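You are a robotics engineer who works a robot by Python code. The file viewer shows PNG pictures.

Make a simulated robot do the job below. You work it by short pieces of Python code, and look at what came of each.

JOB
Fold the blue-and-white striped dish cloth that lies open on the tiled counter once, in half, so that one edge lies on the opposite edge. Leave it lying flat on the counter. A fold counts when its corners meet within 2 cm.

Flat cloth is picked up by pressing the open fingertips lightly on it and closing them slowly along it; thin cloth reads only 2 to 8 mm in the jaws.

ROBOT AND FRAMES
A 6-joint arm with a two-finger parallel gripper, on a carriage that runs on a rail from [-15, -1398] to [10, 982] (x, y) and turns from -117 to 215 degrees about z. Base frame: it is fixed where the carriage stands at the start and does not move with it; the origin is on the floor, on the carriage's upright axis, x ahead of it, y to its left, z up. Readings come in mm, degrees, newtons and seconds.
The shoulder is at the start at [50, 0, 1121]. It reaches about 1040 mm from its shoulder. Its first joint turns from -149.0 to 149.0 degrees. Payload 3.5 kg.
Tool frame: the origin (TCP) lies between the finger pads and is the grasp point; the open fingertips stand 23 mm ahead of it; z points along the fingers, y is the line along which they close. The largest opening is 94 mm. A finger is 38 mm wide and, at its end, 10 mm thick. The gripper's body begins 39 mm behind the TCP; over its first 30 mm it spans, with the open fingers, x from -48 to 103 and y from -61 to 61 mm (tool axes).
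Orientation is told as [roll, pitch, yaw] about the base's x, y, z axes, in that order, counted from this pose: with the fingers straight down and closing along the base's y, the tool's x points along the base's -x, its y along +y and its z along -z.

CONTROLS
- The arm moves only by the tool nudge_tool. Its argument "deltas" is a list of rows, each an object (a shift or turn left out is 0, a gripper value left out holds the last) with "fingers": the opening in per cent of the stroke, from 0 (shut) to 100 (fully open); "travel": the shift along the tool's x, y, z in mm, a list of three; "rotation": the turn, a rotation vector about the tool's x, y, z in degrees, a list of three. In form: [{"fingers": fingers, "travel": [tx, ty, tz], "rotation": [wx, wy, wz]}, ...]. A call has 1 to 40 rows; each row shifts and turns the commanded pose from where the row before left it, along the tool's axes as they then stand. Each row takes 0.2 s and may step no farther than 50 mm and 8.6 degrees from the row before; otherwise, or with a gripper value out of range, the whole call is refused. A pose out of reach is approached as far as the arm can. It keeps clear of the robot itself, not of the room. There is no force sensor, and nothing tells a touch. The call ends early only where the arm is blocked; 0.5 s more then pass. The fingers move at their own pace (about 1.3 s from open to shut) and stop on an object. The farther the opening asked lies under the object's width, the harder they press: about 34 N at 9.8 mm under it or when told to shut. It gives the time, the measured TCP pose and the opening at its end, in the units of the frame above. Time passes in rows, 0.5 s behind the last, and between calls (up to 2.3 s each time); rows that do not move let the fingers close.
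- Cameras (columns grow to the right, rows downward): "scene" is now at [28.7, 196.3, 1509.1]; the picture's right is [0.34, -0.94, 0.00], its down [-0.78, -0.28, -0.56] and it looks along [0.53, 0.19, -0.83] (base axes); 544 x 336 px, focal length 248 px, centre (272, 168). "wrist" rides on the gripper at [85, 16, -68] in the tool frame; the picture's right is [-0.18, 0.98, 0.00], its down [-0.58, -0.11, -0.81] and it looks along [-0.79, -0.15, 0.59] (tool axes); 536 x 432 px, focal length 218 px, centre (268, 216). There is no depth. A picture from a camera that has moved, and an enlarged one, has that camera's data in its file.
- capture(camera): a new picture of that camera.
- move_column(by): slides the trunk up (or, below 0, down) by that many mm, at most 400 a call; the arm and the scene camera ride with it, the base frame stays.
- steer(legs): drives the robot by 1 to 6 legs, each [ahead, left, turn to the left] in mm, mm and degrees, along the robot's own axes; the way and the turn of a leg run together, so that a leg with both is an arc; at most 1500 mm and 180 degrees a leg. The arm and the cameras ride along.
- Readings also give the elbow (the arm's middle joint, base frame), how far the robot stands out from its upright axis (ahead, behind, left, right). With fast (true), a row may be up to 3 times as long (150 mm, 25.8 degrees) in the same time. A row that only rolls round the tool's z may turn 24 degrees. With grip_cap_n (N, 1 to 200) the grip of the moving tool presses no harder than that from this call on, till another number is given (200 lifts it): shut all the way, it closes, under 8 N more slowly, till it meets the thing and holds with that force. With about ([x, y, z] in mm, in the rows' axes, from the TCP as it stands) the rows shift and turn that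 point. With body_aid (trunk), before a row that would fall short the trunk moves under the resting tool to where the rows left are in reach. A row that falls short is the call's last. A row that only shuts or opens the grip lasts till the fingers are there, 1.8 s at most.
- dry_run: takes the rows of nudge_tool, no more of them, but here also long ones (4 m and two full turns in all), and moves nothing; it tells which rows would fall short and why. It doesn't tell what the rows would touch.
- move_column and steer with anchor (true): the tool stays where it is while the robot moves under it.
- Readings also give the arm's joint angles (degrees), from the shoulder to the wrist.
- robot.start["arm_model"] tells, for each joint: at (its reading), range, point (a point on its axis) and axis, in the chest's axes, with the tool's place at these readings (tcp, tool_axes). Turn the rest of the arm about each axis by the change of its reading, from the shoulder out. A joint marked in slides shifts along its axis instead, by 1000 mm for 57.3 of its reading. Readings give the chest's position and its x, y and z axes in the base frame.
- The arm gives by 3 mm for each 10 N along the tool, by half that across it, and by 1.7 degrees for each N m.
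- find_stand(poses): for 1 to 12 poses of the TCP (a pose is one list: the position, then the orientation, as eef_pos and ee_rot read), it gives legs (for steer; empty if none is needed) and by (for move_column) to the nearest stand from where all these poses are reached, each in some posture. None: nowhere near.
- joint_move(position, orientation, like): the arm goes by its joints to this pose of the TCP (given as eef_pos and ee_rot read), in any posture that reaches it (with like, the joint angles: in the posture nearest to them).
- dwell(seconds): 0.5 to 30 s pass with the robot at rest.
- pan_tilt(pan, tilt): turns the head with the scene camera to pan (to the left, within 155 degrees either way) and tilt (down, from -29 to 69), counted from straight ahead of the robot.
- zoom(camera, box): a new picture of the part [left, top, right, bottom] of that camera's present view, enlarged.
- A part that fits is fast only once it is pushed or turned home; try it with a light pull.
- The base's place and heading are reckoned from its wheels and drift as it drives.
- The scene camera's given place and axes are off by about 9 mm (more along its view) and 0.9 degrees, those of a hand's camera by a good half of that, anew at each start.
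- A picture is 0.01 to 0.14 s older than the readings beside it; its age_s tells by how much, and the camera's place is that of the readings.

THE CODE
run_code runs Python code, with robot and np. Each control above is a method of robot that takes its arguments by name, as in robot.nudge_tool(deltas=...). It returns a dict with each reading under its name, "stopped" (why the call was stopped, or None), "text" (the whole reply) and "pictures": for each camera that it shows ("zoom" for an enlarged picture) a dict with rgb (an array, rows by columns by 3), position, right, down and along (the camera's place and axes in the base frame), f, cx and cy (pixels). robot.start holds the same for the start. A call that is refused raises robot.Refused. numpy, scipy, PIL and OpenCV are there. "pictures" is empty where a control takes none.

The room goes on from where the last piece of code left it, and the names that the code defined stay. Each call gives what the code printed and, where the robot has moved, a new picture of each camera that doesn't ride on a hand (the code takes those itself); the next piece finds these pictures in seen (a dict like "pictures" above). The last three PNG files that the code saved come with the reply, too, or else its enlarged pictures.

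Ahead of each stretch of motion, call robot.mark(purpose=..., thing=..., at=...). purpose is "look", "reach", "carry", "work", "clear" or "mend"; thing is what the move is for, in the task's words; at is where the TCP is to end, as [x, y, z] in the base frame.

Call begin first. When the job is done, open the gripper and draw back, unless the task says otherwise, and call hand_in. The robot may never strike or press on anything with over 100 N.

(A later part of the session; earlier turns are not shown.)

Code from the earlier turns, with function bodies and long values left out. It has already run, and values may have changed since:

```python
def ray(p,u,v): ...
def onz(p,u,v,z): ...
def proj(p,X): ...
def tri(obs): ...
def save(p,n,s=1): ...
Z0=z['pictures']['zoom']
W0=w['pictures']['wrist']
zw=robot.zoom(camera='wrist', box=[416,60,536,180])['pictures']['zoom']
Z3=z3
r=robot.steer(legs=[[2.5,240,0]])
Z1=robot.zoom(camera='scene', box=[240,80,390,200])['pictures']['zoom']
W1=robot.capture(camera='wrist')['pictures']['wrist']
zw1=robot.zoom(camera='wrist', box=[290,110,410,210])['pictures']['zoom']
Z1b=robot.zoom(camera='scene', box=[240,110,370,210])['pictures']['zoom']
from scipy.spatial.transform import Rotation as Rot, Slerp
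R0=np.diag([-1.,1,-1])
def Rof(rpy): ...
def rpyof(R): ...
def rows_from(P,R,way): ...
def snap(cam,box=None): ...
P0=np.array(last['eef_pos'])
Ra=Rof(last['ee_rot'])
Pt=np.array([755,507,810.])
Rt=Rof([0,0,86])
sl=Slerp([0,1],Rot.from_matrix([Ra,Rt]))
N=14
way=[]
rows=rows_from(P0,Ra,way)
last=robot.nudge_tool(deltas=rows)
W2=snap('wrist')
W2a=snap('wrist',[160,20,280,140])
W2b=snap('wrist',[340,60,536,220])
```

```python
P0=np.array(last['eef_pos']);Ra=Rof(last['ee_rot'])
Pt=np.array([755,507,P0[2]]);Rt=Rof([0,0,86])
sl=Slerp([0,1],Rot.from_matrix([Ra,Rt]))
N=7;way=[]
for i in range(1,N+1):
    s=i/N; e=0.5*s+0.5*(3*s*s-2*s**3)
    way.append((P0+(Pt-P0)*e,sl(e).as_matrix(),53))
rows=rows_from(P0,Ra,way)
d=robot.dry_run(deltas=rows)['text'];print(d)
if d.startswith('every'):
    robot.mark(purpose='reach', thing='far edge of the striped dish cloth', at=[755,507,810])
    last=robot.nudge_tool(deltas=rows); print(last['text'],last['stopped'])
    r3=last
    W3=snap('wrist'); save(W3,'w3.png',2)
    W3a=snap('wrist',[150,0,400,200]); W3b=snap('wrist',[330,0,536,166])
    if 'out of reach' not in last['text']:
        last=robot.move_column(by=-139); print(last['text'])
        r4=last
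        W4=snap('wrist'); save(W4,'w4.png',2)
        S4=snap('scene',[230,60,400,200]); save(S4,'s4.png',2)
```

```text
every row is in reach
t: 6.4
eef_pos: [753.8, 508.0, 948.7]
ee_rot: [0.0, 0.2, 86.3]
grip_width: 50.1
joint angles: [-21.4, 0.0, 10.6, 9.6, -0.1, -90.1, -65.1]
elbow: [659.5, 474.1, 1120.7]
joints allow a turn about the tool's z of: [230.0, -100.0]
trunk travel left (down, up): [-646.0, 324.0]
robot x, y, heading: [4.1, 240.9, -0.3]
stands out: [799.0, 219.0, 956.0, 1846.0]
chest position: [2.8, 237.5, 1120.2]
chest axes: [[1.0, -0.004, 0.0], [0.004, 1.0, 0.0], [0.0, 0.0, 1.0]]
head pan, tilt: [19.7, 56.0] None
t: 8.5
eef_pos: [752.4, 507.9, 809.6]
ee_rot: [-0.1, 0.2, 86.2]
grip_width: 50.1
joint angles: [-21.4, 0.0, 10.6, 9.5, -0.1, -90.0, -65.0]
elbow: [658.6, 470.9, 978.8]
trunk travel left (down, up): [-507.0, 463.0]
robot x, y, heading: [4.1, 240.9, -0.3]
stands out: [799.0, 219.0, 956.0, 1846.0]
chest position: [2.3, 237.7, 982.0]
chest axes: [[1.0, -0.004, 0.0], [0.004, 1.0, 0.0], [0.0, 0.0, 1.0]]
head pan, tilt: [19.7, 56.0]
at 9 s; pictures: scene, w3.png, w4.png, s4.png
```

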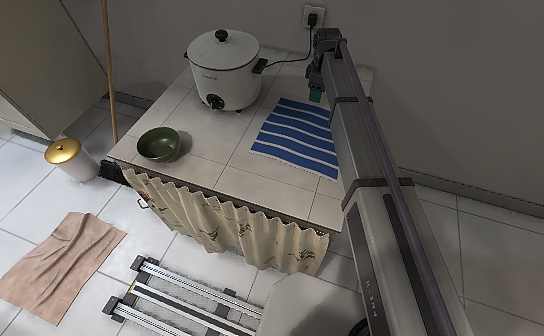

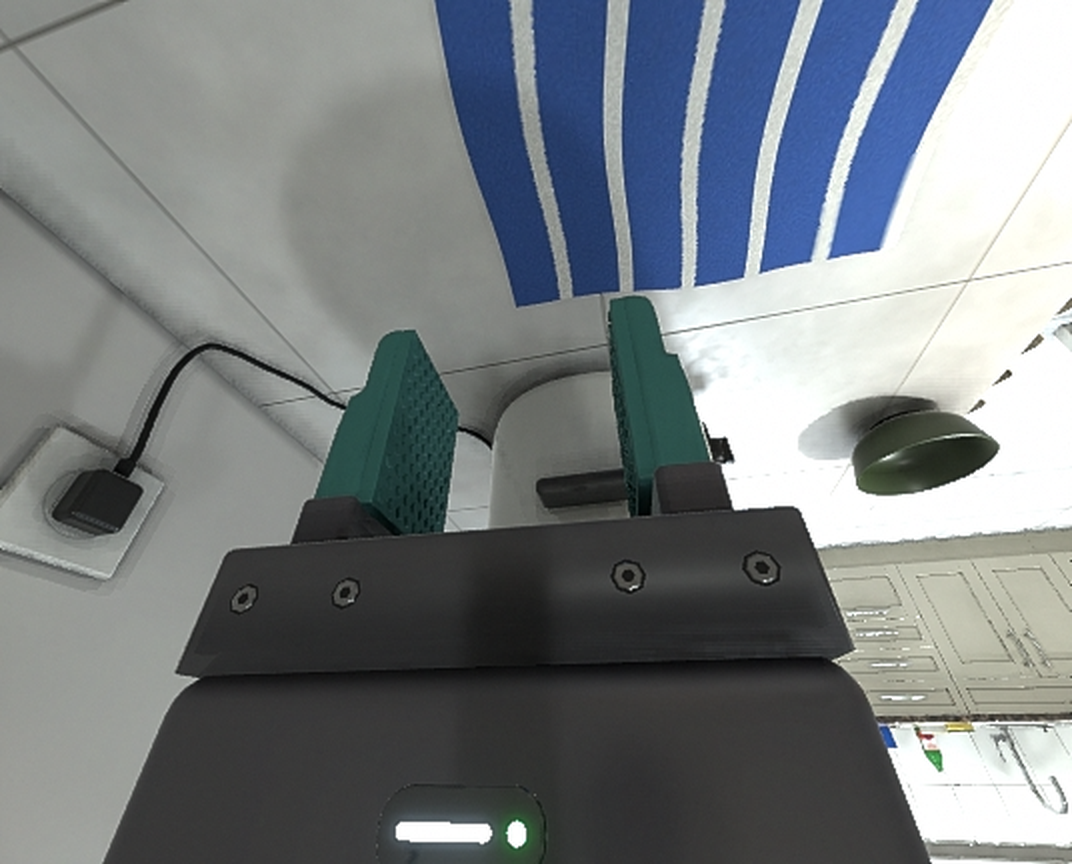

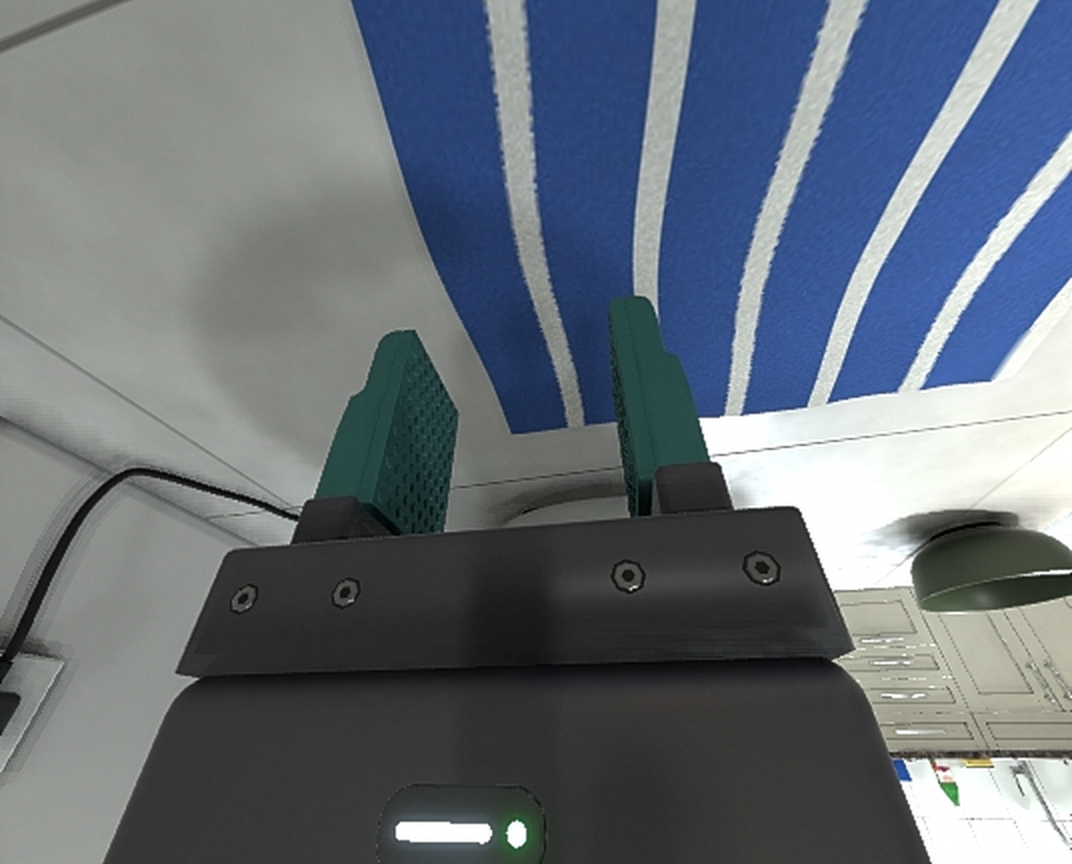

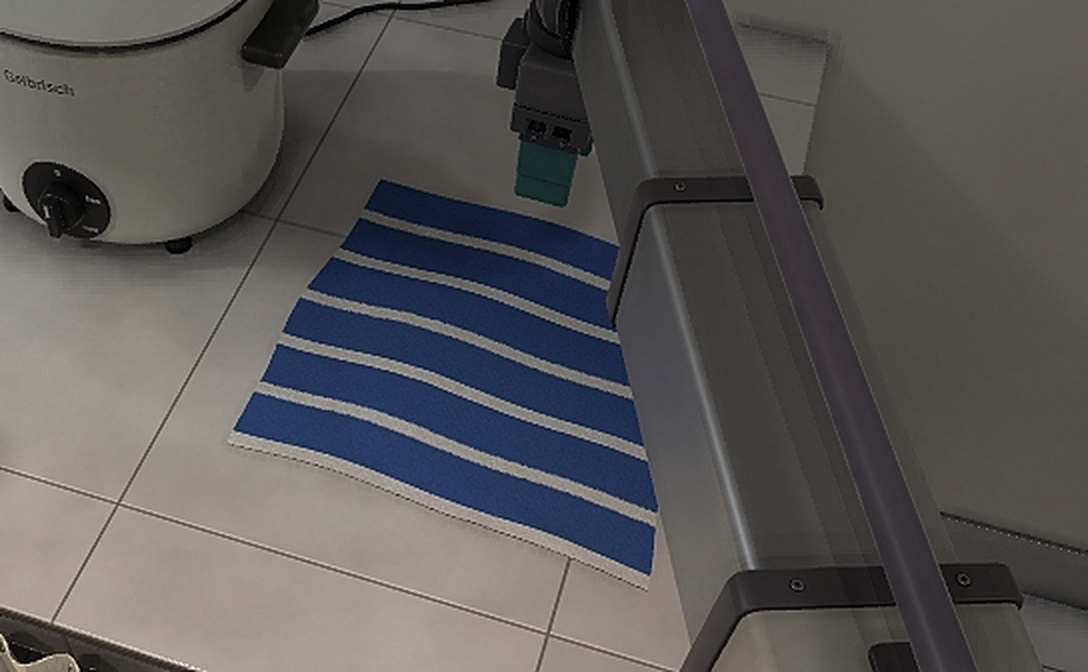

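```python
W4f=snap('wrist',[160,130,370,270]); save(W4f,'a.png',2)
S4f=snap('scene',[290,70,340,110]); save(S4f,'b.png',2)
W4a=snap('wrist',[0,0,268,280]); W4b=snap('wrist',[300,130,536,320]); save(W4b,'c.png',2)
S4b=snap('scene',[100,60,350,240]); S4full=snap('scene')
```

```text
at 9 s; pictures: a.png, b.png, c.png
```

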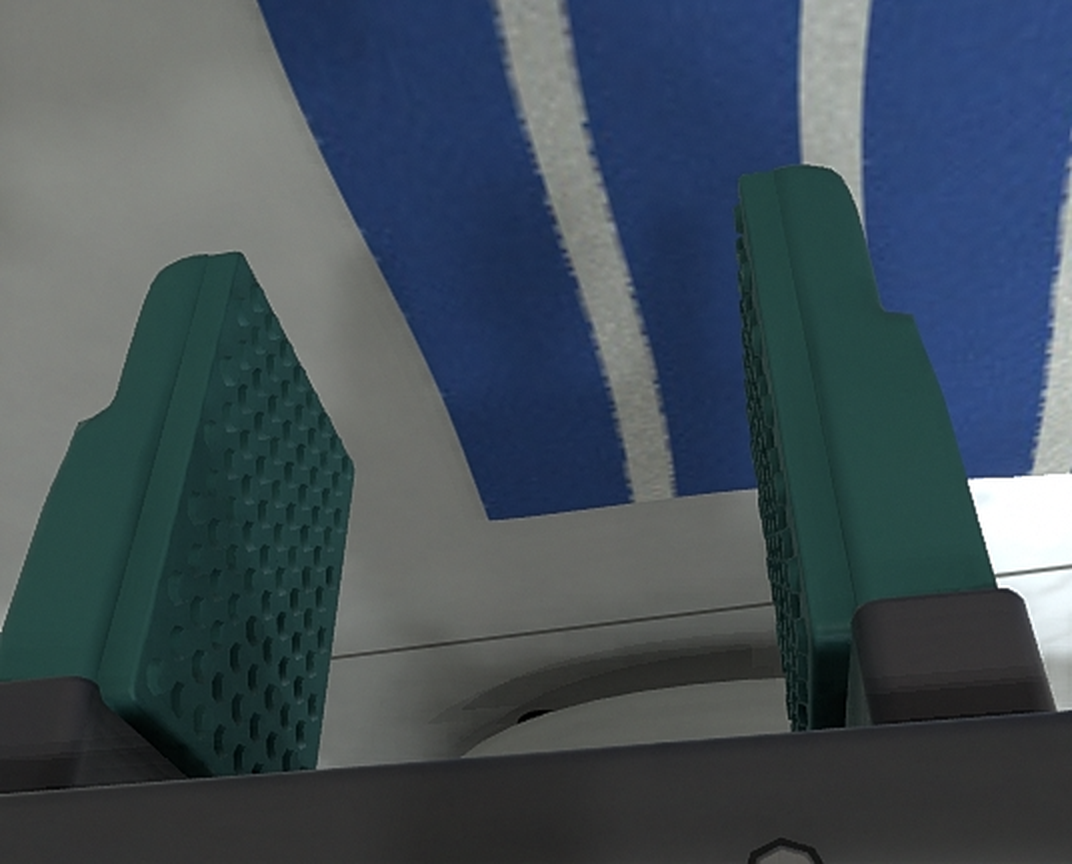

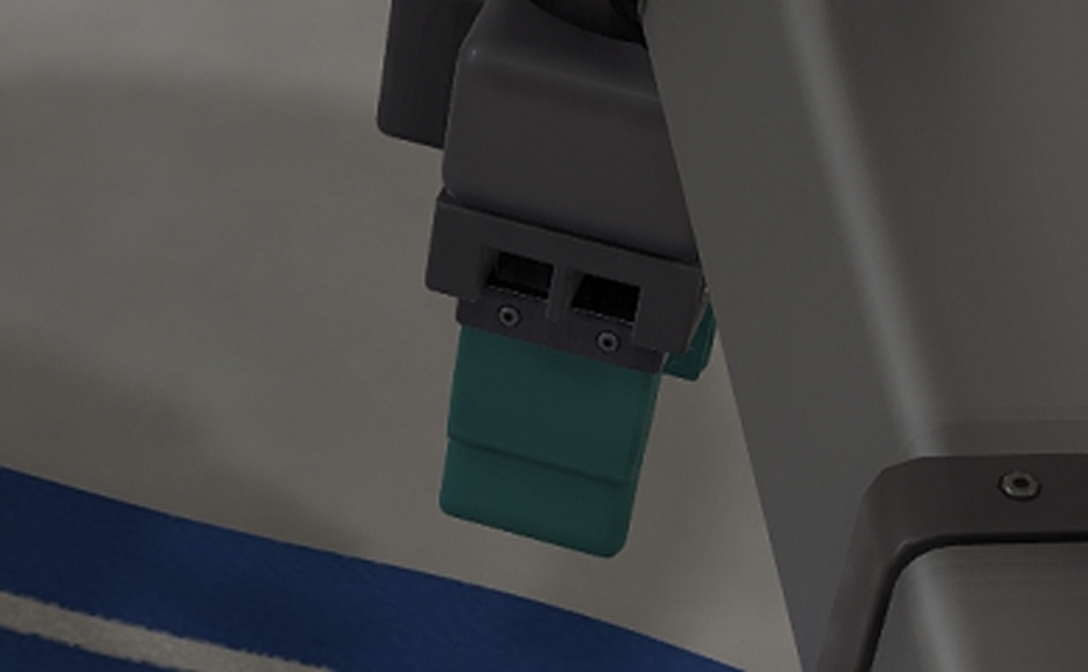

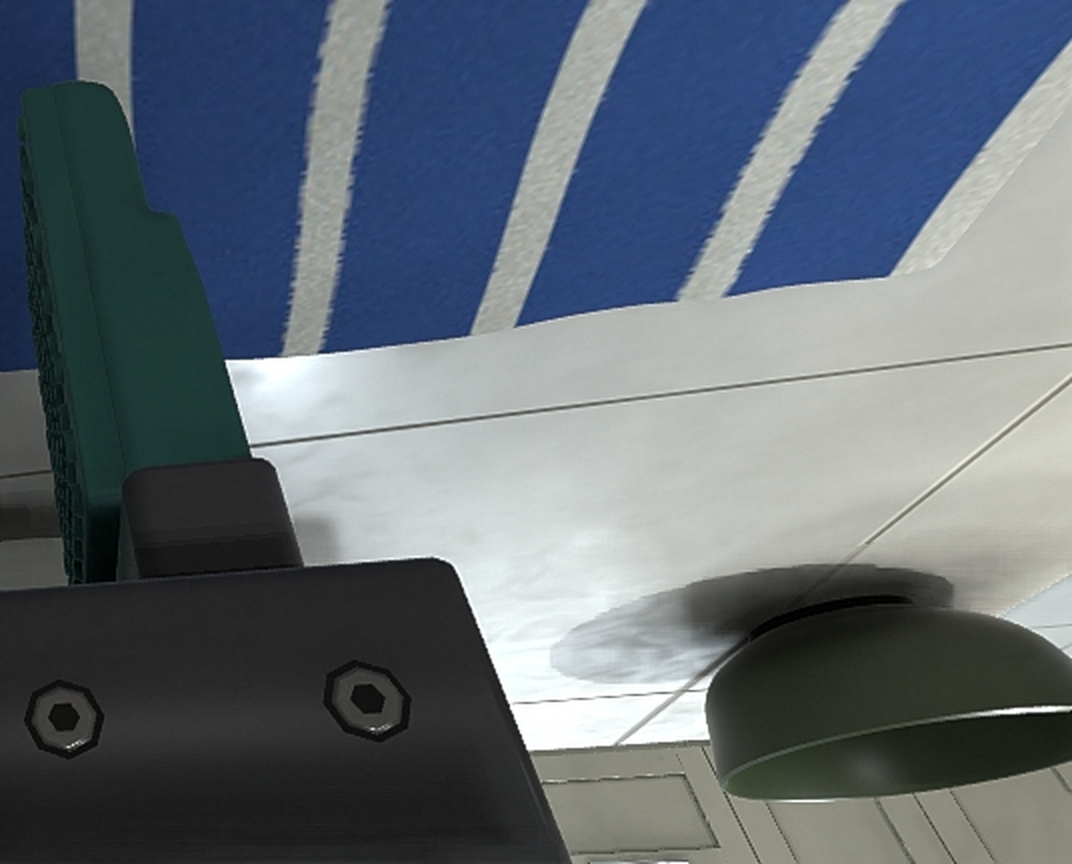

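```python
from scipy.optimize import least_squares
IM={'Z0':(Z0,'s',0),'Z3':(Z3,'s',0),'zw':(zw,'w',0),'Z1':(Z1,'s',1),'Z1b':(Z1b,'s',1),'zw1':(zw1,'w',1),'W1':(W1,'w',1),
'W2':(W2,'w',2),'W2a':(W2a,'w',2),'W2b':(W2b,'w',2),'W3':(W3,'w',3),'W3a':(W3a,'w',3),'W3b':(W3b,'w',3),'W4':(W4,'w',4),'W4f':(W4f,'w',4),'W4a':(W4a,'w',4),'W4b':(W4b,'w',4),'S4':(S4,'s',4),'S4f':(S4f,'s',4),'S4b':(S4b,'s',4)}
TP={0:robot.start,1:r,3:r3,4:r4,2:{'eef_pos':[660.8,395.2,948.9],'ee_rot':[-0.1,0.2,45.4]}}
TP[1]={'eef_pos':[548.7,270.3,948.6],'ee_rot':[0.1,0,-0.2]}
man={'Z0':[((0,1),101,476),((0,0),532,617),((1,1),317,165),((2,0),818,9),('x1',779,289),('x1',826,301),('y0',725,208),('y0',569,538),('FL',438,119),('FR',809,236),('NR',646,571),('NL',225,411)],
'Z3':[((0,0),409,128),('y0',346,267),('x0',557,177)],
'zw':[('x1',481,561),('x1',661,537),('y0',783,708),('y0',652,862),('FR',499,733)],
'Z1':[((0,1),79,595),((1,1),238,281),((2,0),693,127),((2,1),360,48),('FL',347,236),('FR',720,352),('NL',189,529)],
'Z1b':[((0,1),52,512),((1,1),246,136),('y0',720,187),('y0',605,583),('x1',797,283),('x1',853,297),('FL',375,81),('FR',823,220),('NR',699,624),('NL',185,433)],
'zw1':[('x1',203,407),('x1',386,382),('FR',337,583)],'W1':[('FL',986,328)],
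'W2a':[('x1',304,283),('x1',499,419),('y0',632,822),('FR',350,638)],
'W2b':[((1,1),195,691),('y1',1070,140),('NL',924,79)],
'W2':[('x2',281,386),('y0',465,270),('y0',410,352)],
'W3':[((2,0),6,42),((0,1),968,280),('FL',516,307),('y0',95,0)],
'W4':[('y0',0,49),('y0',118,0),('x2',0,316),('FL',511,434)],
'W4f':[('FL',489,520),('y1',333,658),('y1',770,604),('y1',1070,567)],
'W4b':[('y1',252,445),('y1',1070,345),('x0',1070,379),('x0',870,540),('NL',937,265)],
'S4':[((0,1),119,503),((0,0),549,634),((1,1),275,221),((2,1),395,10),('FL',380,180),('NL',227,442),('NR',647,589)]}
obs=[(k,n,u/2,v/2) for k,l in man.items() for n,u,v in l]
fing=[('W4f',(19,-25.05,23),241,252),('W4f',(19,25.05,23),742,175),('W4f',(-19,-25.05,23),354,468),('W1',(19,-47.05,23),337,341),('W1',(-19,-47.05,23),397,421),('zw1',(19,47.05,23),541,285),
('W2',(19,-30.6,23),395,333),('W2',(-19,-30.6,23),443,414),('W2',(19,30.6,23),632,296),('S4f',(19,-25,23),698,381),('S4f',(-19,33,23),440,514),('S4f',(19,33,23),622,561)]
NS=5
def corr(p,e):
    B=np.array([p['right'],p['down'],p['along']]).T
    B2=B@Rot.from_rotvec(e[3:],degrees=True).as_matrix()
    q=dict(p);q['position']=np.array(p['position'])+B@e[:3];q['right'],q['down'],q['along']=B2.T
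    return q
def unpack(x):
    return dict(s=x[:6],w=x[6:12],H=x[12],g=x[13:17],C=dict(zip(['FL','FR','NR','NL'],x[17:29].reshape(4,3))),st=x[29:29+NS*12].reshape(NS,2,6),b=x[29+NS*12:])
def camof(k,U):
    p,c,st=IM[k]; q=corr(p,U[c]+U['st'][st,int(c=='w')])
    if st==0: q['position']=q['position']+np.array([U['b'][0],U['b'][1],0])
    return q
def G(U,i,j):
    x0,y0,a,T=U['g'];a=np.radians(a)
    return np.array([x0+T*(i*np.cos(a)-j*np.sin(a)),y0+T*(i*np.sin(a)+j*np.cos(a)),U['H']])
def res(x,verbose=False):
    U=unpack(x);out=[];cams={k:camof(k,U) for k in IM}
    for k,n,u,v in obs:
        q=cams[k];sg=0.7
        if isinstance(n,tuple): e=proj(q,G(U,*n))-(u,v)
        elif n in U['C']: e=proj(q,U['C'][n])-(u,v)
        else:
            i=int(n[1]);A,B=(G(U,i,0),G(U,i,1)) if n[0]=='x' else (G(U,0,i),G(U,1,i))
            nn=np.cross(A-q['position'],B-q['position']);nn/=np.linalg.norm(nn)
            e=np.array([ray(q,u,v)[1]@nn*q['f']])
        if verbose and np.abs(e).max()>1.5: print(k,n,e.round(1))
        out+=list(e/sg)
    for k,X,u,v in fing:
        q=cams[k];p,c,st=IM[k]
        if c=='w': q=corr(p,U['w'])
        Xw=np.array(TP[st]['eef_pos'])+Rof(TP[st]['ee_rot'])@np.array(X)
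        e=(proj(q,Xw)-(u/2,v/2))*np.linalg.norm(Xw-q['position'])/q['f']
        if verbose: print('finger',k,X,e.round(1))
        out+=list(e/1.2)
    out+=list(U['s']/[5,5,8,.6,.6,.6])+list(U['w']/[3,3,4,.4,.4,.4])+list((U['st']/[.7,.7,.7,.1,.1,.1]).ravel())+list(U['b']/2.)
    return np.array(out)
x0=np.r_[np.zeros(12),703,415,427,0,300,789,663,705,768,361,705,470,375,705,486,676,705,np.zeros(NS*12+2)]
sol=least_squares(res,x0,loss='soft_l1');U=unpack(sol.x);res(sol.x,True)
cov=np.linalg.inv(sol.jac.T@sol.jac)
print('scene',U['s'].round(2),'wrist',U['w'].round(2),'H',U['H'].round(1),'+-',np.sqrt(cov[12,12]).round(2),'grid',U['g'].round(1),U['b'].round(1))
print({k:v.round(1) for k,v in U['C'].items()})
```

```text
S4 (2, 1) [-1.6  2.8]
finger W4f (19, -25.05, 23) [0.8 0.4]
finger W4f (19, 25.05, 23) [-0.6  0.7]
finger W4f (-19, -25.05, 23) [1.3 1.3]
finger W1 (19, -47.05, 23) [-0.6 -2.5]
finger W1 (-19, -47.05, 23) [-0.2 -0.9]
finger zw1 (19, 47.05, 23) [-0.5 -2.3]
finger W2 (19, -30.6, 23) [ 0.5 -0.6]
finger W2 (-19, -30.6, 23) [1.1 1.5]
finger W2 (19, 30.6, 23) [ 0.3 -0.2]
finger S4f (19, -25, 23) [-0.   0.9]
finger S4f (-19, 33, 23) [ 0.2 -1.2]
finger S4f (19, 33, 23) [-0.7 -0.8]
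scene [ 3.1  -0.92  9.51  0.2   0.47  0.25] wrist [ 3.04 -2.82 -1.84 -0.1   0.37 -0.04] H 698.3 +- 1.65 grid [427.6 421.4  -0.5 299.9] [ 0.1 -0.5]
{'FL': array([804.2, 654.2, 699. ]), 'FR': array([782.2, 351.2, 698.9]), 'NR': array([481.1, 367.6, 697.6]), 'NL': array([502.4, 670.4, 700. ])}
at 9 s; pictures: none, as the robot has not moved
```

```python
for k in ['zw','W1','W2','W3','W4','W4f']:
    p_,c,st=IM[k];Rr=Rof(TP[st]['ee_rot'])
    print(k,(Rr.T@(p_['position']-np.array(TP[st]['eef_pos']))).round(1),(Rr.T@p_['along']).round(4),(Rr.T@p_['right']).round(4))
Rr=Rof(robot.start['ee_rot'])
CT={'position':Rr.T@(W0['position']-np.array(robot.start['eef_pos'])),'right':Rr.T@W0['right'],'down':Rr.T@W0['down'],'along':Rr.T@W0['along']}
def intool(p_):
    q=dict(p_);q.update(CT);return q
def res(x,verbose=False):
    U=unpack(x);out=[];cams={k:camof(k,U) for k in IM}
    for k,n,u,v in obs:
        q=cams[k];sg=0.7
        if isinstance(n,tuple): e=proj(q,G(U,*n))-(u,v)
        elif n in U['C']: e=proj(q,U['C'][n])-(u,v)
        else:
            i=int(n[1]);A,B=(G(U,i,0),G(U,i,1)) if n[0]=='x' else (G(U,0,i),G(U,1,i))
            nn=np.cross(A-q['position'],B-q['position']);nn/=np.linalg.norm(nn)
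            e=np.array([ray(q,u,v)[1]@nn*q['f']])
        if verbose and np.abs(e).max()>1.5: print(k,n,e.round(1))
        out+=list(e/sg)
    for k,X,u,v in fing:
        q=cams[k];p,c,st=IM[k]
        if c=='w': q=corr(intool(p),U['w']);Xw=np.array(X,float)
        else: Xw=np.array(TP[st]['eef_pos'])+Rof(TP[st]['ee_rot'])@np.array(X)
        e=(proj(q,Xw)-(u/2,v/2))*np.linalg.norm(Xw-q['position'])/q['f']
        if verbose: print('finger',k,X,e.round(1))
        out+=list(e/(1.0 if c=='w' else 1.5))
    out+=list(U['s']/[5,5,8,.6,.6,.6])+list(U['w']/[3,3,4,.4,.4,.4])+list((U['st']/[.7,.7,.7,.1,.1,.1]).ravel())+list(U['b']/2.)
    return np.array(out)
sol=least_squares(res,sol.x,loss='soft_l1');U=unpack(sol.x);res(sol.x,True)
cov=np.linalg.inv(sol.jac.T@sol.jac)
print('scene',U['s'].round(2),'wrist',U['w'].round(2),'H',U['H'].round(1),'+-',np.sqrt(cov[12,12]).round(2),'grid',U['g'].round(1),U['b'].round(1))
print({k:v.round(1) for k,v in U['C'].items()})
# far edge and stripe edges: vertical relief or in-plane waves?
for k,pts in {'W4':[(352,0),(380,105),(410,200),(435,265),(465,335),(490,380),(511,434)],'W3':[(436,0),(448,80),(465,150),(485,210),(500,250),(516,307)],'Z1b':[(375,81),(450,103),(520,120),(580,137),(640,160),(720,187),(823,220)],'W2':[(389,216),(430,245),(465,268),(505,298),(545,327),(590,353),(628,375)]}.items():
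    print(k,[tuple(onz(camof(k,U),u/2,v/2,700)[:2].round(0)) for u,v in pts])
```

```text
zw [ 84.6  15.4 -67.9] [-0.7922 -0.1485  0.5919] [-1.843e-01  9.829e-01 -2.000e-04]
W1 [ 84.1  16.5 -68.5] [-0.7924 -0.1514  0.5909] [-0.1856  0.9827  0.0029]
W2 [ 85.5  15.3 -67.4] [-0.7921 -0.1484  0.592 ] [-1.841e-01  9.828e-01 -2.000e-04]
W3 [ 85.3  15.9 -68. ] [-0.7923 -0.1496  0.5915] [-1.852e-01  9.827e-01  5.000e-04]
W4 [ 86.8  15.7 -67.6] [-0.7929 -0.1484  0.591 ] [-0.185   0.9828 -0.0014]
W4f [ 86.8  15.7 -67.6] [-0.7929 -0.1484  0.591 ] [-0.185   0.9828 -0.0014]
S4 (2, 1) [-1.6  2.9]
finger W4f (19, -25.05, 23) [ 0.1 -0.6]
finger W4f (19, 25.05, 23) [-0.6 -0.3]
finger W4f (-19, -25.05, 23) [0.7 0.6]
finger W1 (19, -47.05, 23) [ 0.1 -0.6]
finger W1 (-19, -47.05, 23) [0.5 0.8]
finger zw1 (19, 47.05, 23) [ 0.1 -0.5]
finger W2 (19, -30.6, 23) [-0.  -0.8]
finger W2 (-19, -30.6, 23) [0.6 1.3]
finger W2 (19, 30.6, 23) [-0.2 -0.4]
finger S4f (19, -25, 23) [-0.1  0.5]
finger S4f (-19, 33, 23) [ 0.2 -1.6]
finger S4f (19, 33, 23) [-0.7 -1.2]
scene [ 3.05 -0.56 10.03  0.21  0.49  0.25] wrist [ 3.26 -3.71 -2.11 -0.17  0.36 -0.04] H 698.3 +- 1.62 grid [427.3 421.2  -0.5 299.6] [ 0.1 -0.4]
{'FL': array([803.9, 653.9, 698.9]), 'FR': array([781.6, 351.1, 698.9]), 'NR': array([480.8, 367.6, 697.6]), 'NL': array([502.2, 670. , 700. ])}
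W4 [(np.float64(786.0), np.float64(434.0)), (np.float64(791.0), np.float64(459.0)), (np.float64(796.0), np.float64(490.0)), (np.float64(799.0), np.float64(519.0)), (np.float64(801.0), np.float64(561.0)), (np.float64(800.0), np.float64(597.0)), (np.float64(804.0), np.float64(652.0))]
W3 [(np.float64(790.0), np.float64(457.0)), (np.float64(797.0), np.float64(490.0)), (np.float64(801.0), np.float64(527.0)), (np.float64(801.0), np.float64(567.0)), (np.float64(800.0), np.float64(599.0)), (np.float64(803.0), np.float64(654.0))]
Z1b [(np.float64(803.0), np.float64(654.0)), (np.float64(800.0), np.float64(601.0)), (np.float64(801.0), np.float64(553.0)), (np.float64(799.0), np.float64(512.0)), (np.float64(792.0), np.float64(471.0)), (np.float64(786.0), np.float64(418.0)), (np.float64(781.0), np.float64(351.0))]
W2 [(np.float64(780.0), np.float64(351.0)), (np.float64(783.0), np.float64(385.0)), (np.float64(786.0), np.float64(416.0)), (np.float64(792.0), np.float64(458.0)), (np.float64(798.0), np.float64(505.0)), (np.float64(798.0), np.float64(560.0)), (np.float64(799.0), np.float64(613.0))]
at 9 s; pictures: none, as the robot has not moved
```

```python
P0=np.array([753.3,507.9,809.7]);Ra=Rof([0,0,86.1])
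Pt=np.array([766.5,504.5,809.7])
rows=rows_from(P0,Ra,[(P0+(Pt-P0)*s,Ra,None) for s in (0.5,1)])
robot.mark(purpose='reach', thing='far edge of the striped dish cloth', at=[766.5,504.5,721])
last=robot.nudge_tool(deltas=rows); print(last['text'],last['stopped'])
r5=last
W5=snap('wrist'); W5a=snap('wrist',[130,0,410,225])
last=robot.move_column(by=-76); print(last['text'])
r6=last
W6=snap('wrist'); save(W6,'w.png',2); W6a=snap('wrist',[130,0,410,225]); W6f=snap('wrist',[160,110,370,270]); save(W6f,'a.png',2)
S6=snap('scene',[230,40,380,180]); save(S6,'s.png',2)
for q in (W5,W6): print(q['position'])
```

```text
t: 9.3
eef_pos: [767.6, 505.2, 809.9]
ee_rot: [0.0, 0.2, 86.2]
grip_width: 50.1
joint angles: [-20.8, 0.0, 10.9, 9.9, -0.1, -90.0, -65.6]
elbow: [673.8, 470.1, 985.0]
joints allow a turn about the tool's z of: [230.0, -100.0]
trunk travel left (down, up): [-507.0, 463.0]
robot x, y, heading: [4.1, 240.9, -0.3]
stands out: [813.0, 219.0, 956.0, 1846.0]
chest position: [2.4, 237.7, 982.1]
chest axes: [[1.0, -0.004, 0.0], [0.004, 1.0, 0.0001], [0.0, -0.0001, 1.0]]
head pan, tilt: [19.7, 56.0] None
t: 10.7
eef_pos: [767.9, 505.2, 734.3]
ee_rot: [0.0, 0.1, 86.2]
grip_width: 50.1
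joint angles: [-20.8, 0.0, 10.9, 9.9, 0.0, -90.0, -65.6]
elbow: [672.3, 468.8, 906.2]
trunk travel left (down, up): [-431.0, 539.0]
robot x, y, heading: [4.1, 240.9, -0.3]
stands out: [813.0, 219.0, 956.0, 1846.0]
chest position: [2.7, 235.7, 906.5]
chest axes: [[1.0, -0.004, 0.0], [0.004, 1.0, 0.0], [0.0, 0.0, 1.0]]
head pan, tilt: [19.7, 56.0]
[744.6 420.6 878.4]
[745.5 421.  801.7]
at 11 s; pictures: scene, w.png, a.png, s.png
```

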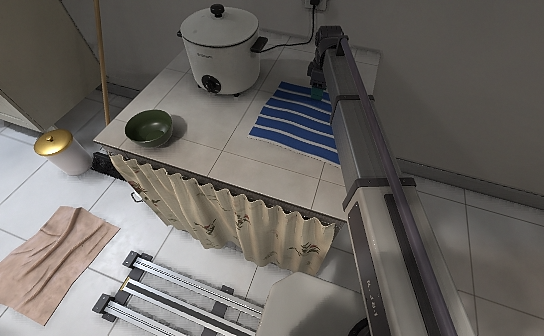

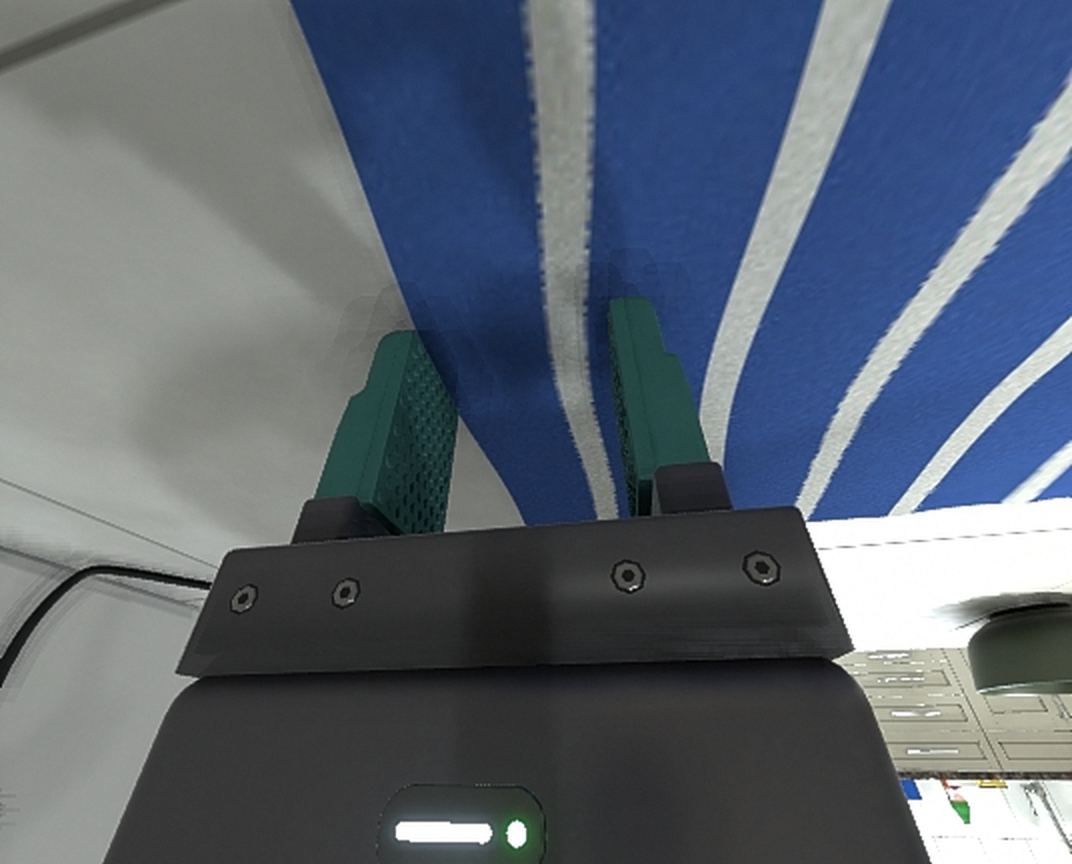

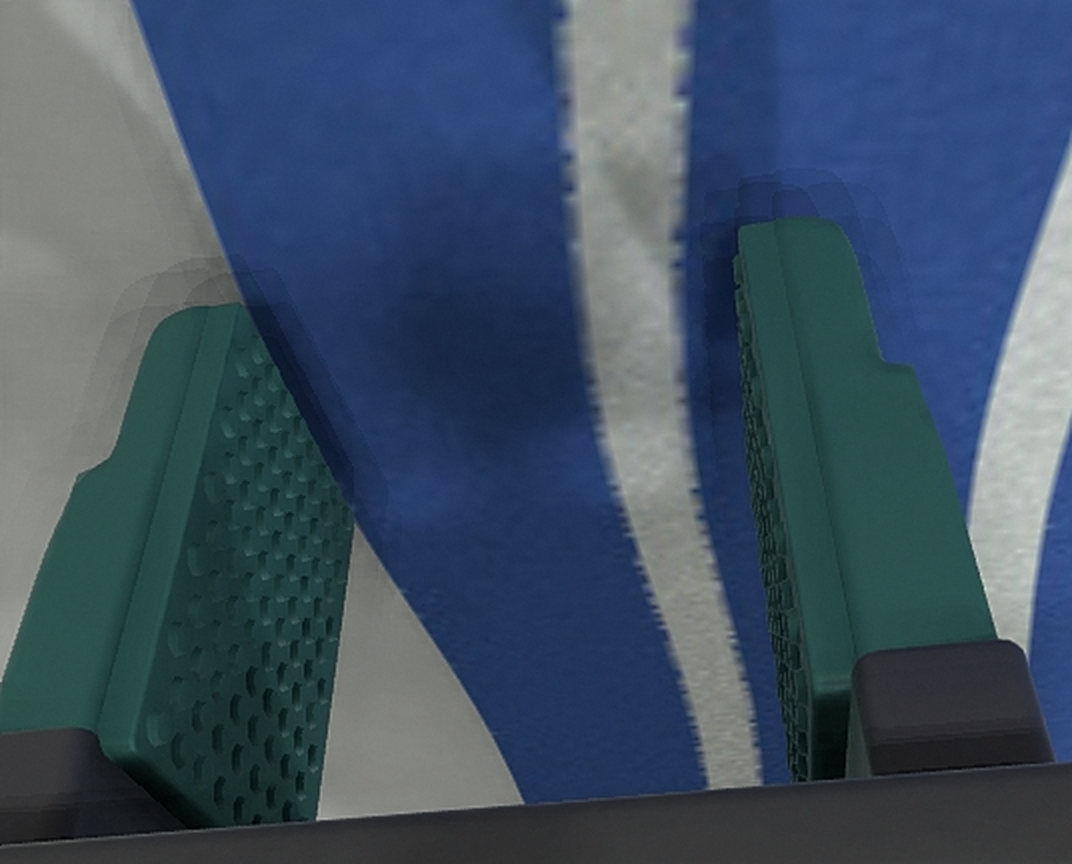

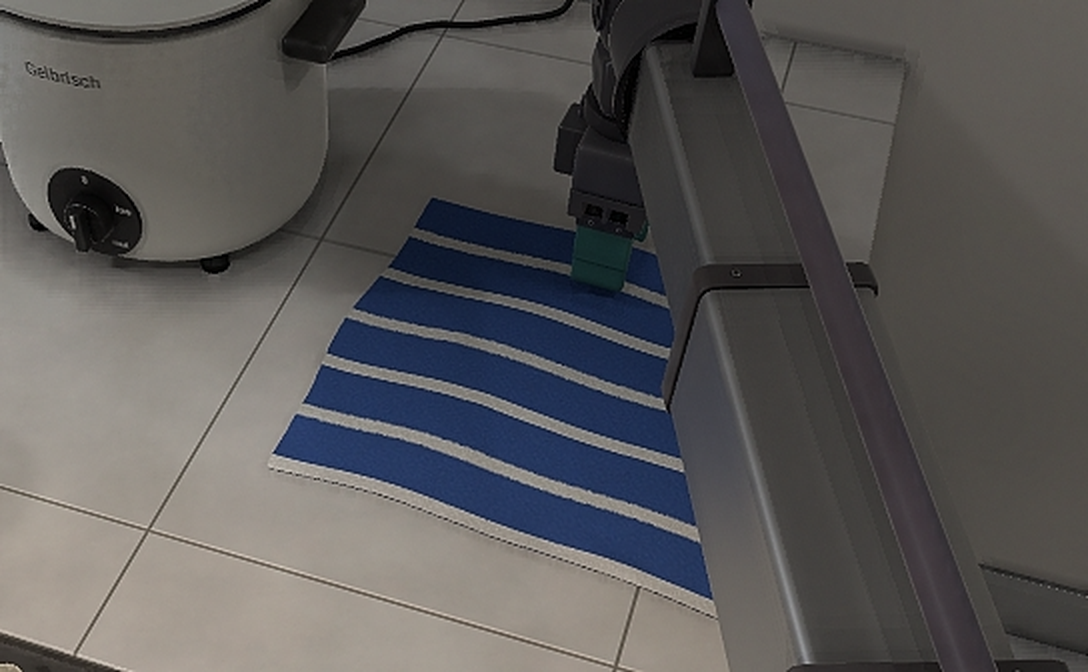

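```python
import cv2
def ortho(q,xs,ys,z):
    X,Y=np.meshgrid(xs,ys);D=np.stack([X,Y,np.full_like(X,z)],-1)-q['position']
    a=D@q['along'];u=q['cx']+q['f']*(D@q['right'])/a-0.5;v=q['cy']+q['f']*(D@q['down'])/a-0.5
    return cv2.remap(q['rgb'],u.astype(np.float32),v.astype(np.float32),cv2.INTER_LINEAR)
def feat(im):
    im=im.astype(float)+1; f=im[...,0]/im.sum(-1)
    return cv2.GaussianBlur(f,(0,0),1.0)
for A,B in ((W5,W6),(W5a,W6a)):
    qb=corr(intool(B),U['w']);qa=corr(intool(A),U['w']);qa['position']=qa['position']+[0,0,-76]
    for (xa,xb,ya,yb) in [(32,60,-45,75),(32,60,-45,20),(32,60,0,75),(-20,30,-18,18)]:
        xs=np.arange(xa,xb,.25);ys=np.arange(ya,yb,.25);best=[]
        for zz in np.arange(25,42,.25):
            a=feat(ortho(qa,xs,ys,zz));b=feat(ortho(qb,xs,ys,zz))
            best.append((np.corrcoef(a.ravel(),b.ravel())[0,1],zz))
        print((xa,xb,ya,yb),max(best))
qb=corr(intool(W6),U['w'])
print('edge in tool',[onz(qb,u/2,v/2,34).round(1) for u,v in [(290,0),(350,160),(412,325),(460,418),(500,478)]])
print('joint',[onz(corr(W6,U['w']),u/2,v/2,U['H']).round(1) for u,v in [(0,64),(150,2)]], G(U,1,0),G(U,2,0))
```

```text
(32, 60, -45, 75) (np.float64(0.874775183032886), np.float64(33.5))
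(32, 60, -45, 20) (np.float64(0.9989063434813396), np.float64(33.5))
(32, 60, 0, 75) (np.float64(0.7963280972009517), np.float64(33.75))
(-20, 30, -18, 18) (np.float64(0.9974966547963365), np.float64(35.5))
(32, 60, -45, 75) (np.float64(0.8700140562626487), np.float64(33.25))
(32, 60, -45, 20) (np.float64(0.9990792004134063), np.float64(33.75))
(32, 60, 0, 75) (np.float64(0.7888817519598558), np.float64(33.5))
(-20, 30, -18, 18) (np.float64(0.9978156371104272), np.float64(35.25))
edge in tool [array([ 79.3, -23.2,  34. ]), array([ 55.2, -26. ,  34. ]), array([ 11.4, -31. ,  34. ]), array([-33.3, -31.2,  34. ]), array([-79.2, -27.4,  34. ])]
joint [array([842.5, 417.9, 698.3]), array([808.2, 418.1, 698.3])] [726.94223173 418.35054135 698.33134764] [1026.56662969  415.47694336  698.33134764]
at 11 s; pictures: none, as the robot has not moved
```

```python
robot.mark(purpose='reach', thing='far edge of the striped dish cloth', at=[767,505,720.5])
last=robot.move_column(by=-13.5); print(last['text'])
r7=last
W7=snap('wrist'); save(W7,'w.png',2); W7a=snap('wrist',[130,0,410,225]); W7f=snap('wrist',[160,110,370,270]); save(W7f,'a.png',2)
qb=corr(intool(W6a),U['w']);qa=corr(intool(W7a),U['w'])
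xs=np.arange(32,60,.2);ys=np.arange(-45,22,.2)
b=feat(ortho(qb,xs,ys,33.6));best=[]
for dz in np.arange(8,15,.1):
    for dy in np.arange(-1.5,1.6,.25):
        a=feat(ortho(qa,xs,ys+dy,33.6-dz));best.append((round(np.corrcoef(a.ravel(),b.ravel())[0,1],5),round(dz,2),dy))
print(sorted(best)[-3:])
```

```text
t: 11.8
eef_pos: [766.6, 504.2, 724.2]
ee_rot: [-0.1, 0.2, 86.2]
grip_width: 50.1
joint angles: [-20.8, 0.0, 10.9, 9.9, -0.1, -90.0, -65.5]
elbow: [672.8, 470.6, 895.2]
trunk travel left (down, up): [-421.0, 549.0]
robot x, y, heading: [4.1, 240.9, -0.3]
stands out: [812.0, 218.0, 956.0, 1846.0]
chest position: [1.7, 236.4, 896.0]
chest axes: [[1.0, -0.004, 0.0006], [0.004, 1.0, 0.0002], [-0.0006, -0.0002, 1.0]]
head pan, tilt: [19.7, 56.0]
stopped: the arm was blocked; the commanded pose is now the measured one
[(np.float64(0.99944), np.float64(9.3), np.float64(-0.25)), (np.float64(0.99948), np.float64(9.5), np.float64(-0.25)), (np.float64(0.99952), np.float64(9.4), np.float64(-0.25))]
at 12 s; pictures: scene, w.png, a.png
```

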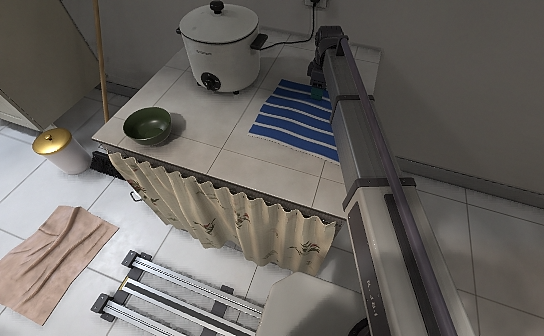

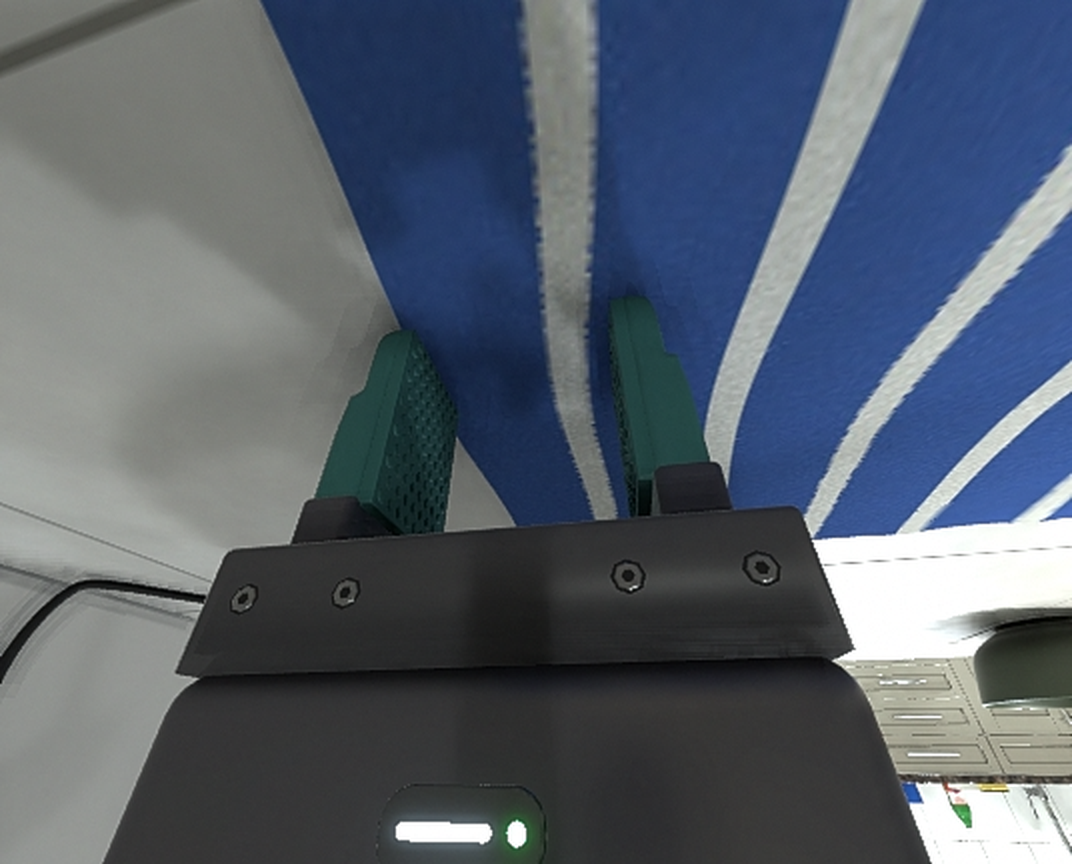

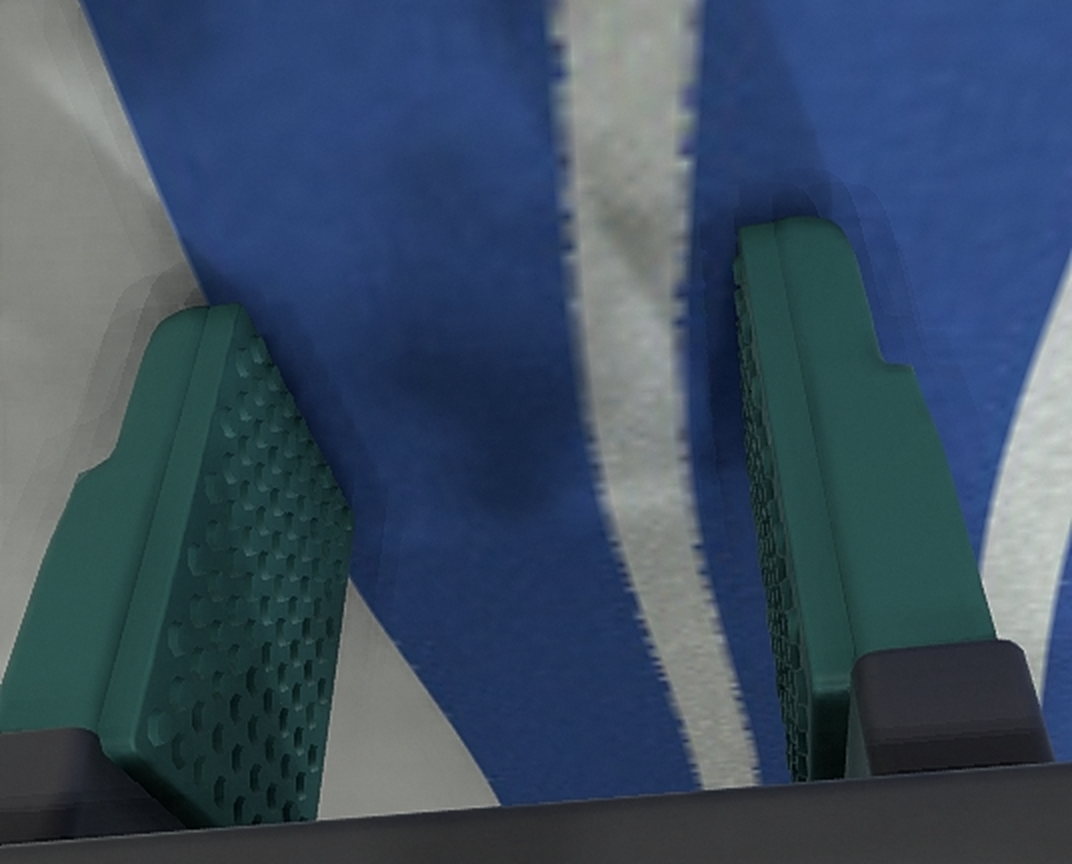

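```python
robot.mark(purpose='reach', thing='far edge of the striped dish cloth', at=[767,505,724])
last=robot.nudge_tool(deltas=[{'fingers':f} for f in (48.5,44,39.5,35)]); print(last['text'],last['stopped'])
W8=snap('wrist'); save(W8,'w.png',2)
S8=snap('scene',[230,40,380,180]); save(S8,'s.png',2)
```

```text
t: 13.5
eef_pos: [767.1, 504.3, 724.2]
ee_rot: [-0.3, -0.1, 86.1]
grip_width: 32.0
joint angles: [-20.8, 0.0, 10.9, 9.9, -0.1, -89.7, -65.5]
elbow: [672.8, 470.6, 895.2]
joints allow a turn about the tool's z of: [230.0, -100.0]
trunk travel left (down, up): [-421.0, 549.0]
robot x, y, heading: [4.1, 240.9, -0.3]
stands out: [813.0, 218.0, 956.0, 1846.0]
chest position: [1.7, 236.4, 896.0]
chest axes: [[1.0, -0.004, 0.0006], [0.004, 1.0, 0.0002], [-0.0006, -0.0002, 1.0]]
head pan, tilt: [19.7, 56.0] None
at 14 s; pictures: scene, w.png, s.png
```

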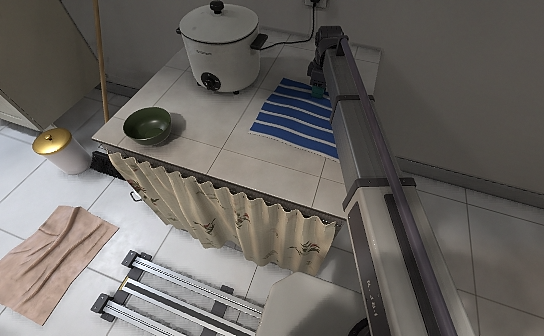

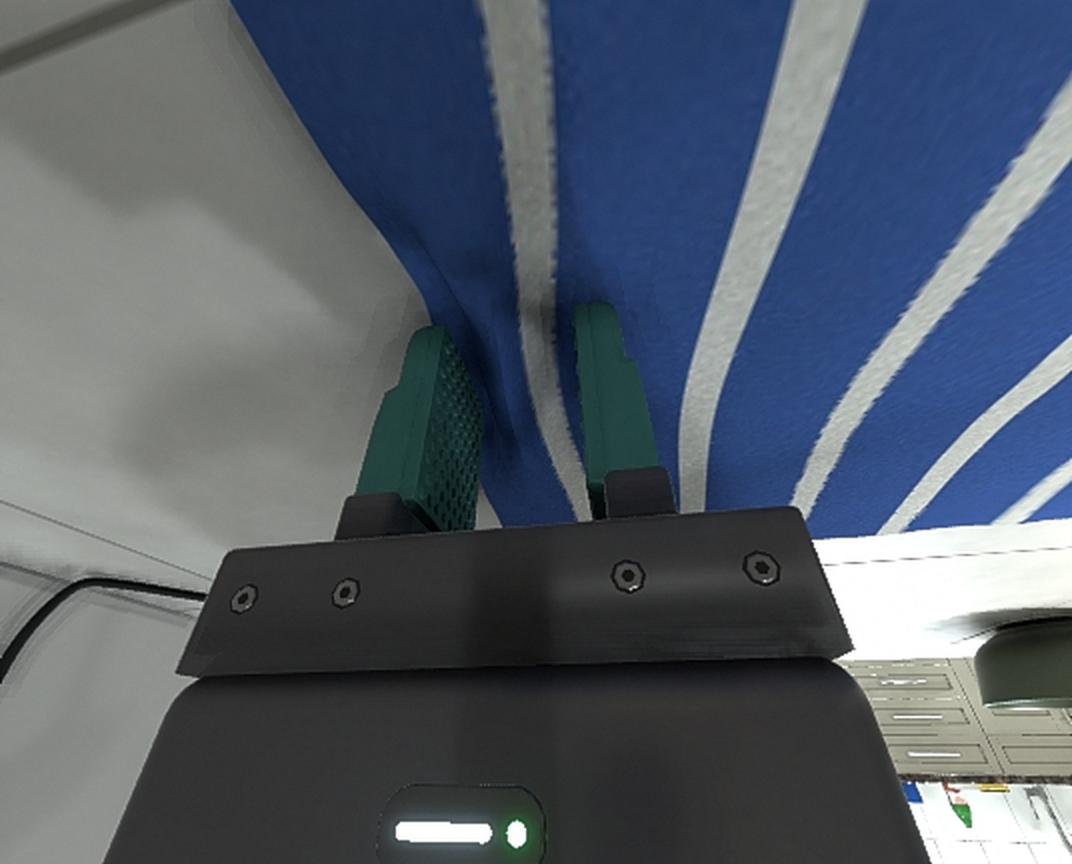

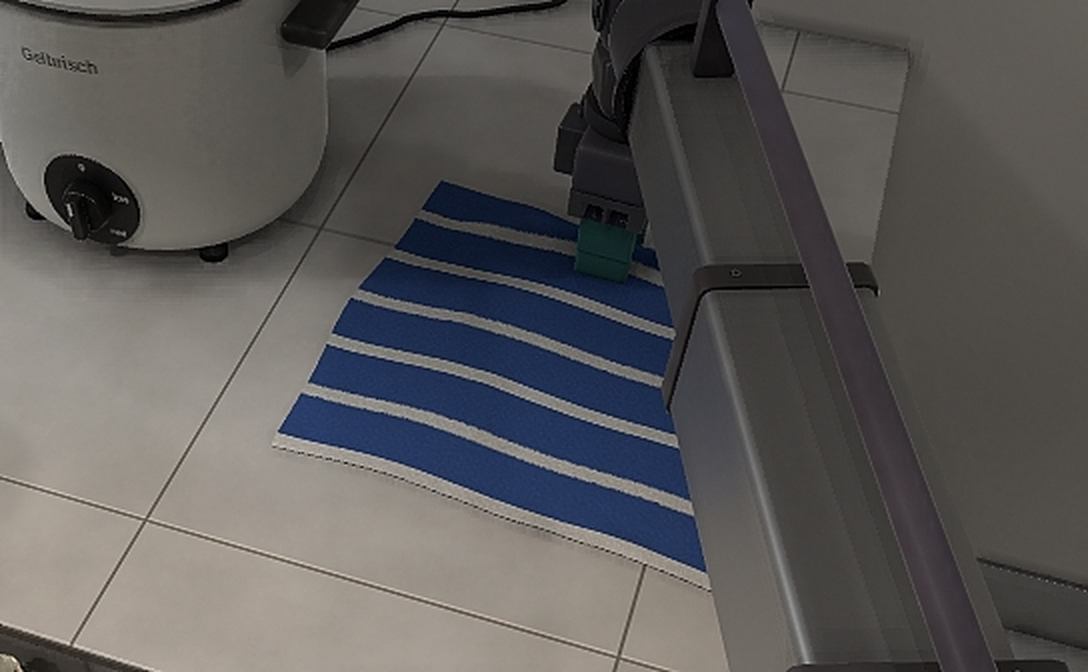

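```python
last=robot.nudge_tool(deltas=[{'fingers':f} for f in (30,25.5,21,16.5,12,7.5,0)]); print(last['text'],last['stopped'])
W9=snap('wrist'); save(W9,'w.png',2)
W9f=snap('wrist',[160,80,370,270]); save(W9f,'a.png',2)
S9=snap('scene',[230,40,380,180]); save(S9,'s.png',2)
```

```text
t: 16.5
eef_pos: [767.6, 504.1, 725.9]
ee_rot: [-0.2, -0.1, 86.1]
grip_width: 2.4
joint angles: [-20.8, 0.0, 10.9, 9.9, -0.1, -89.8, -65.5]
elbow: [672.8, 470.6, 895.2]
joints allow a turn about the tool's z of: [230.0, -100.0]
trunk travel left (down, up): [-421.0, 549.0]
robot x, y, heading: [4.1, 240.9, -0.3]
stands out: [813.0, 219.0, 956.0, 1846.0]
chest position: [1.7, 236.4, 896.0]
chest axes: [[1.0, -0.004, 0.0006], [0.004, 1.0, 0.0002], [-0.0006, -0.0002, 1.0]]
head pan, tilt: [19.7, 56.0] None
at 17 s; pictures: scene, w.png, a.png, s.png
```

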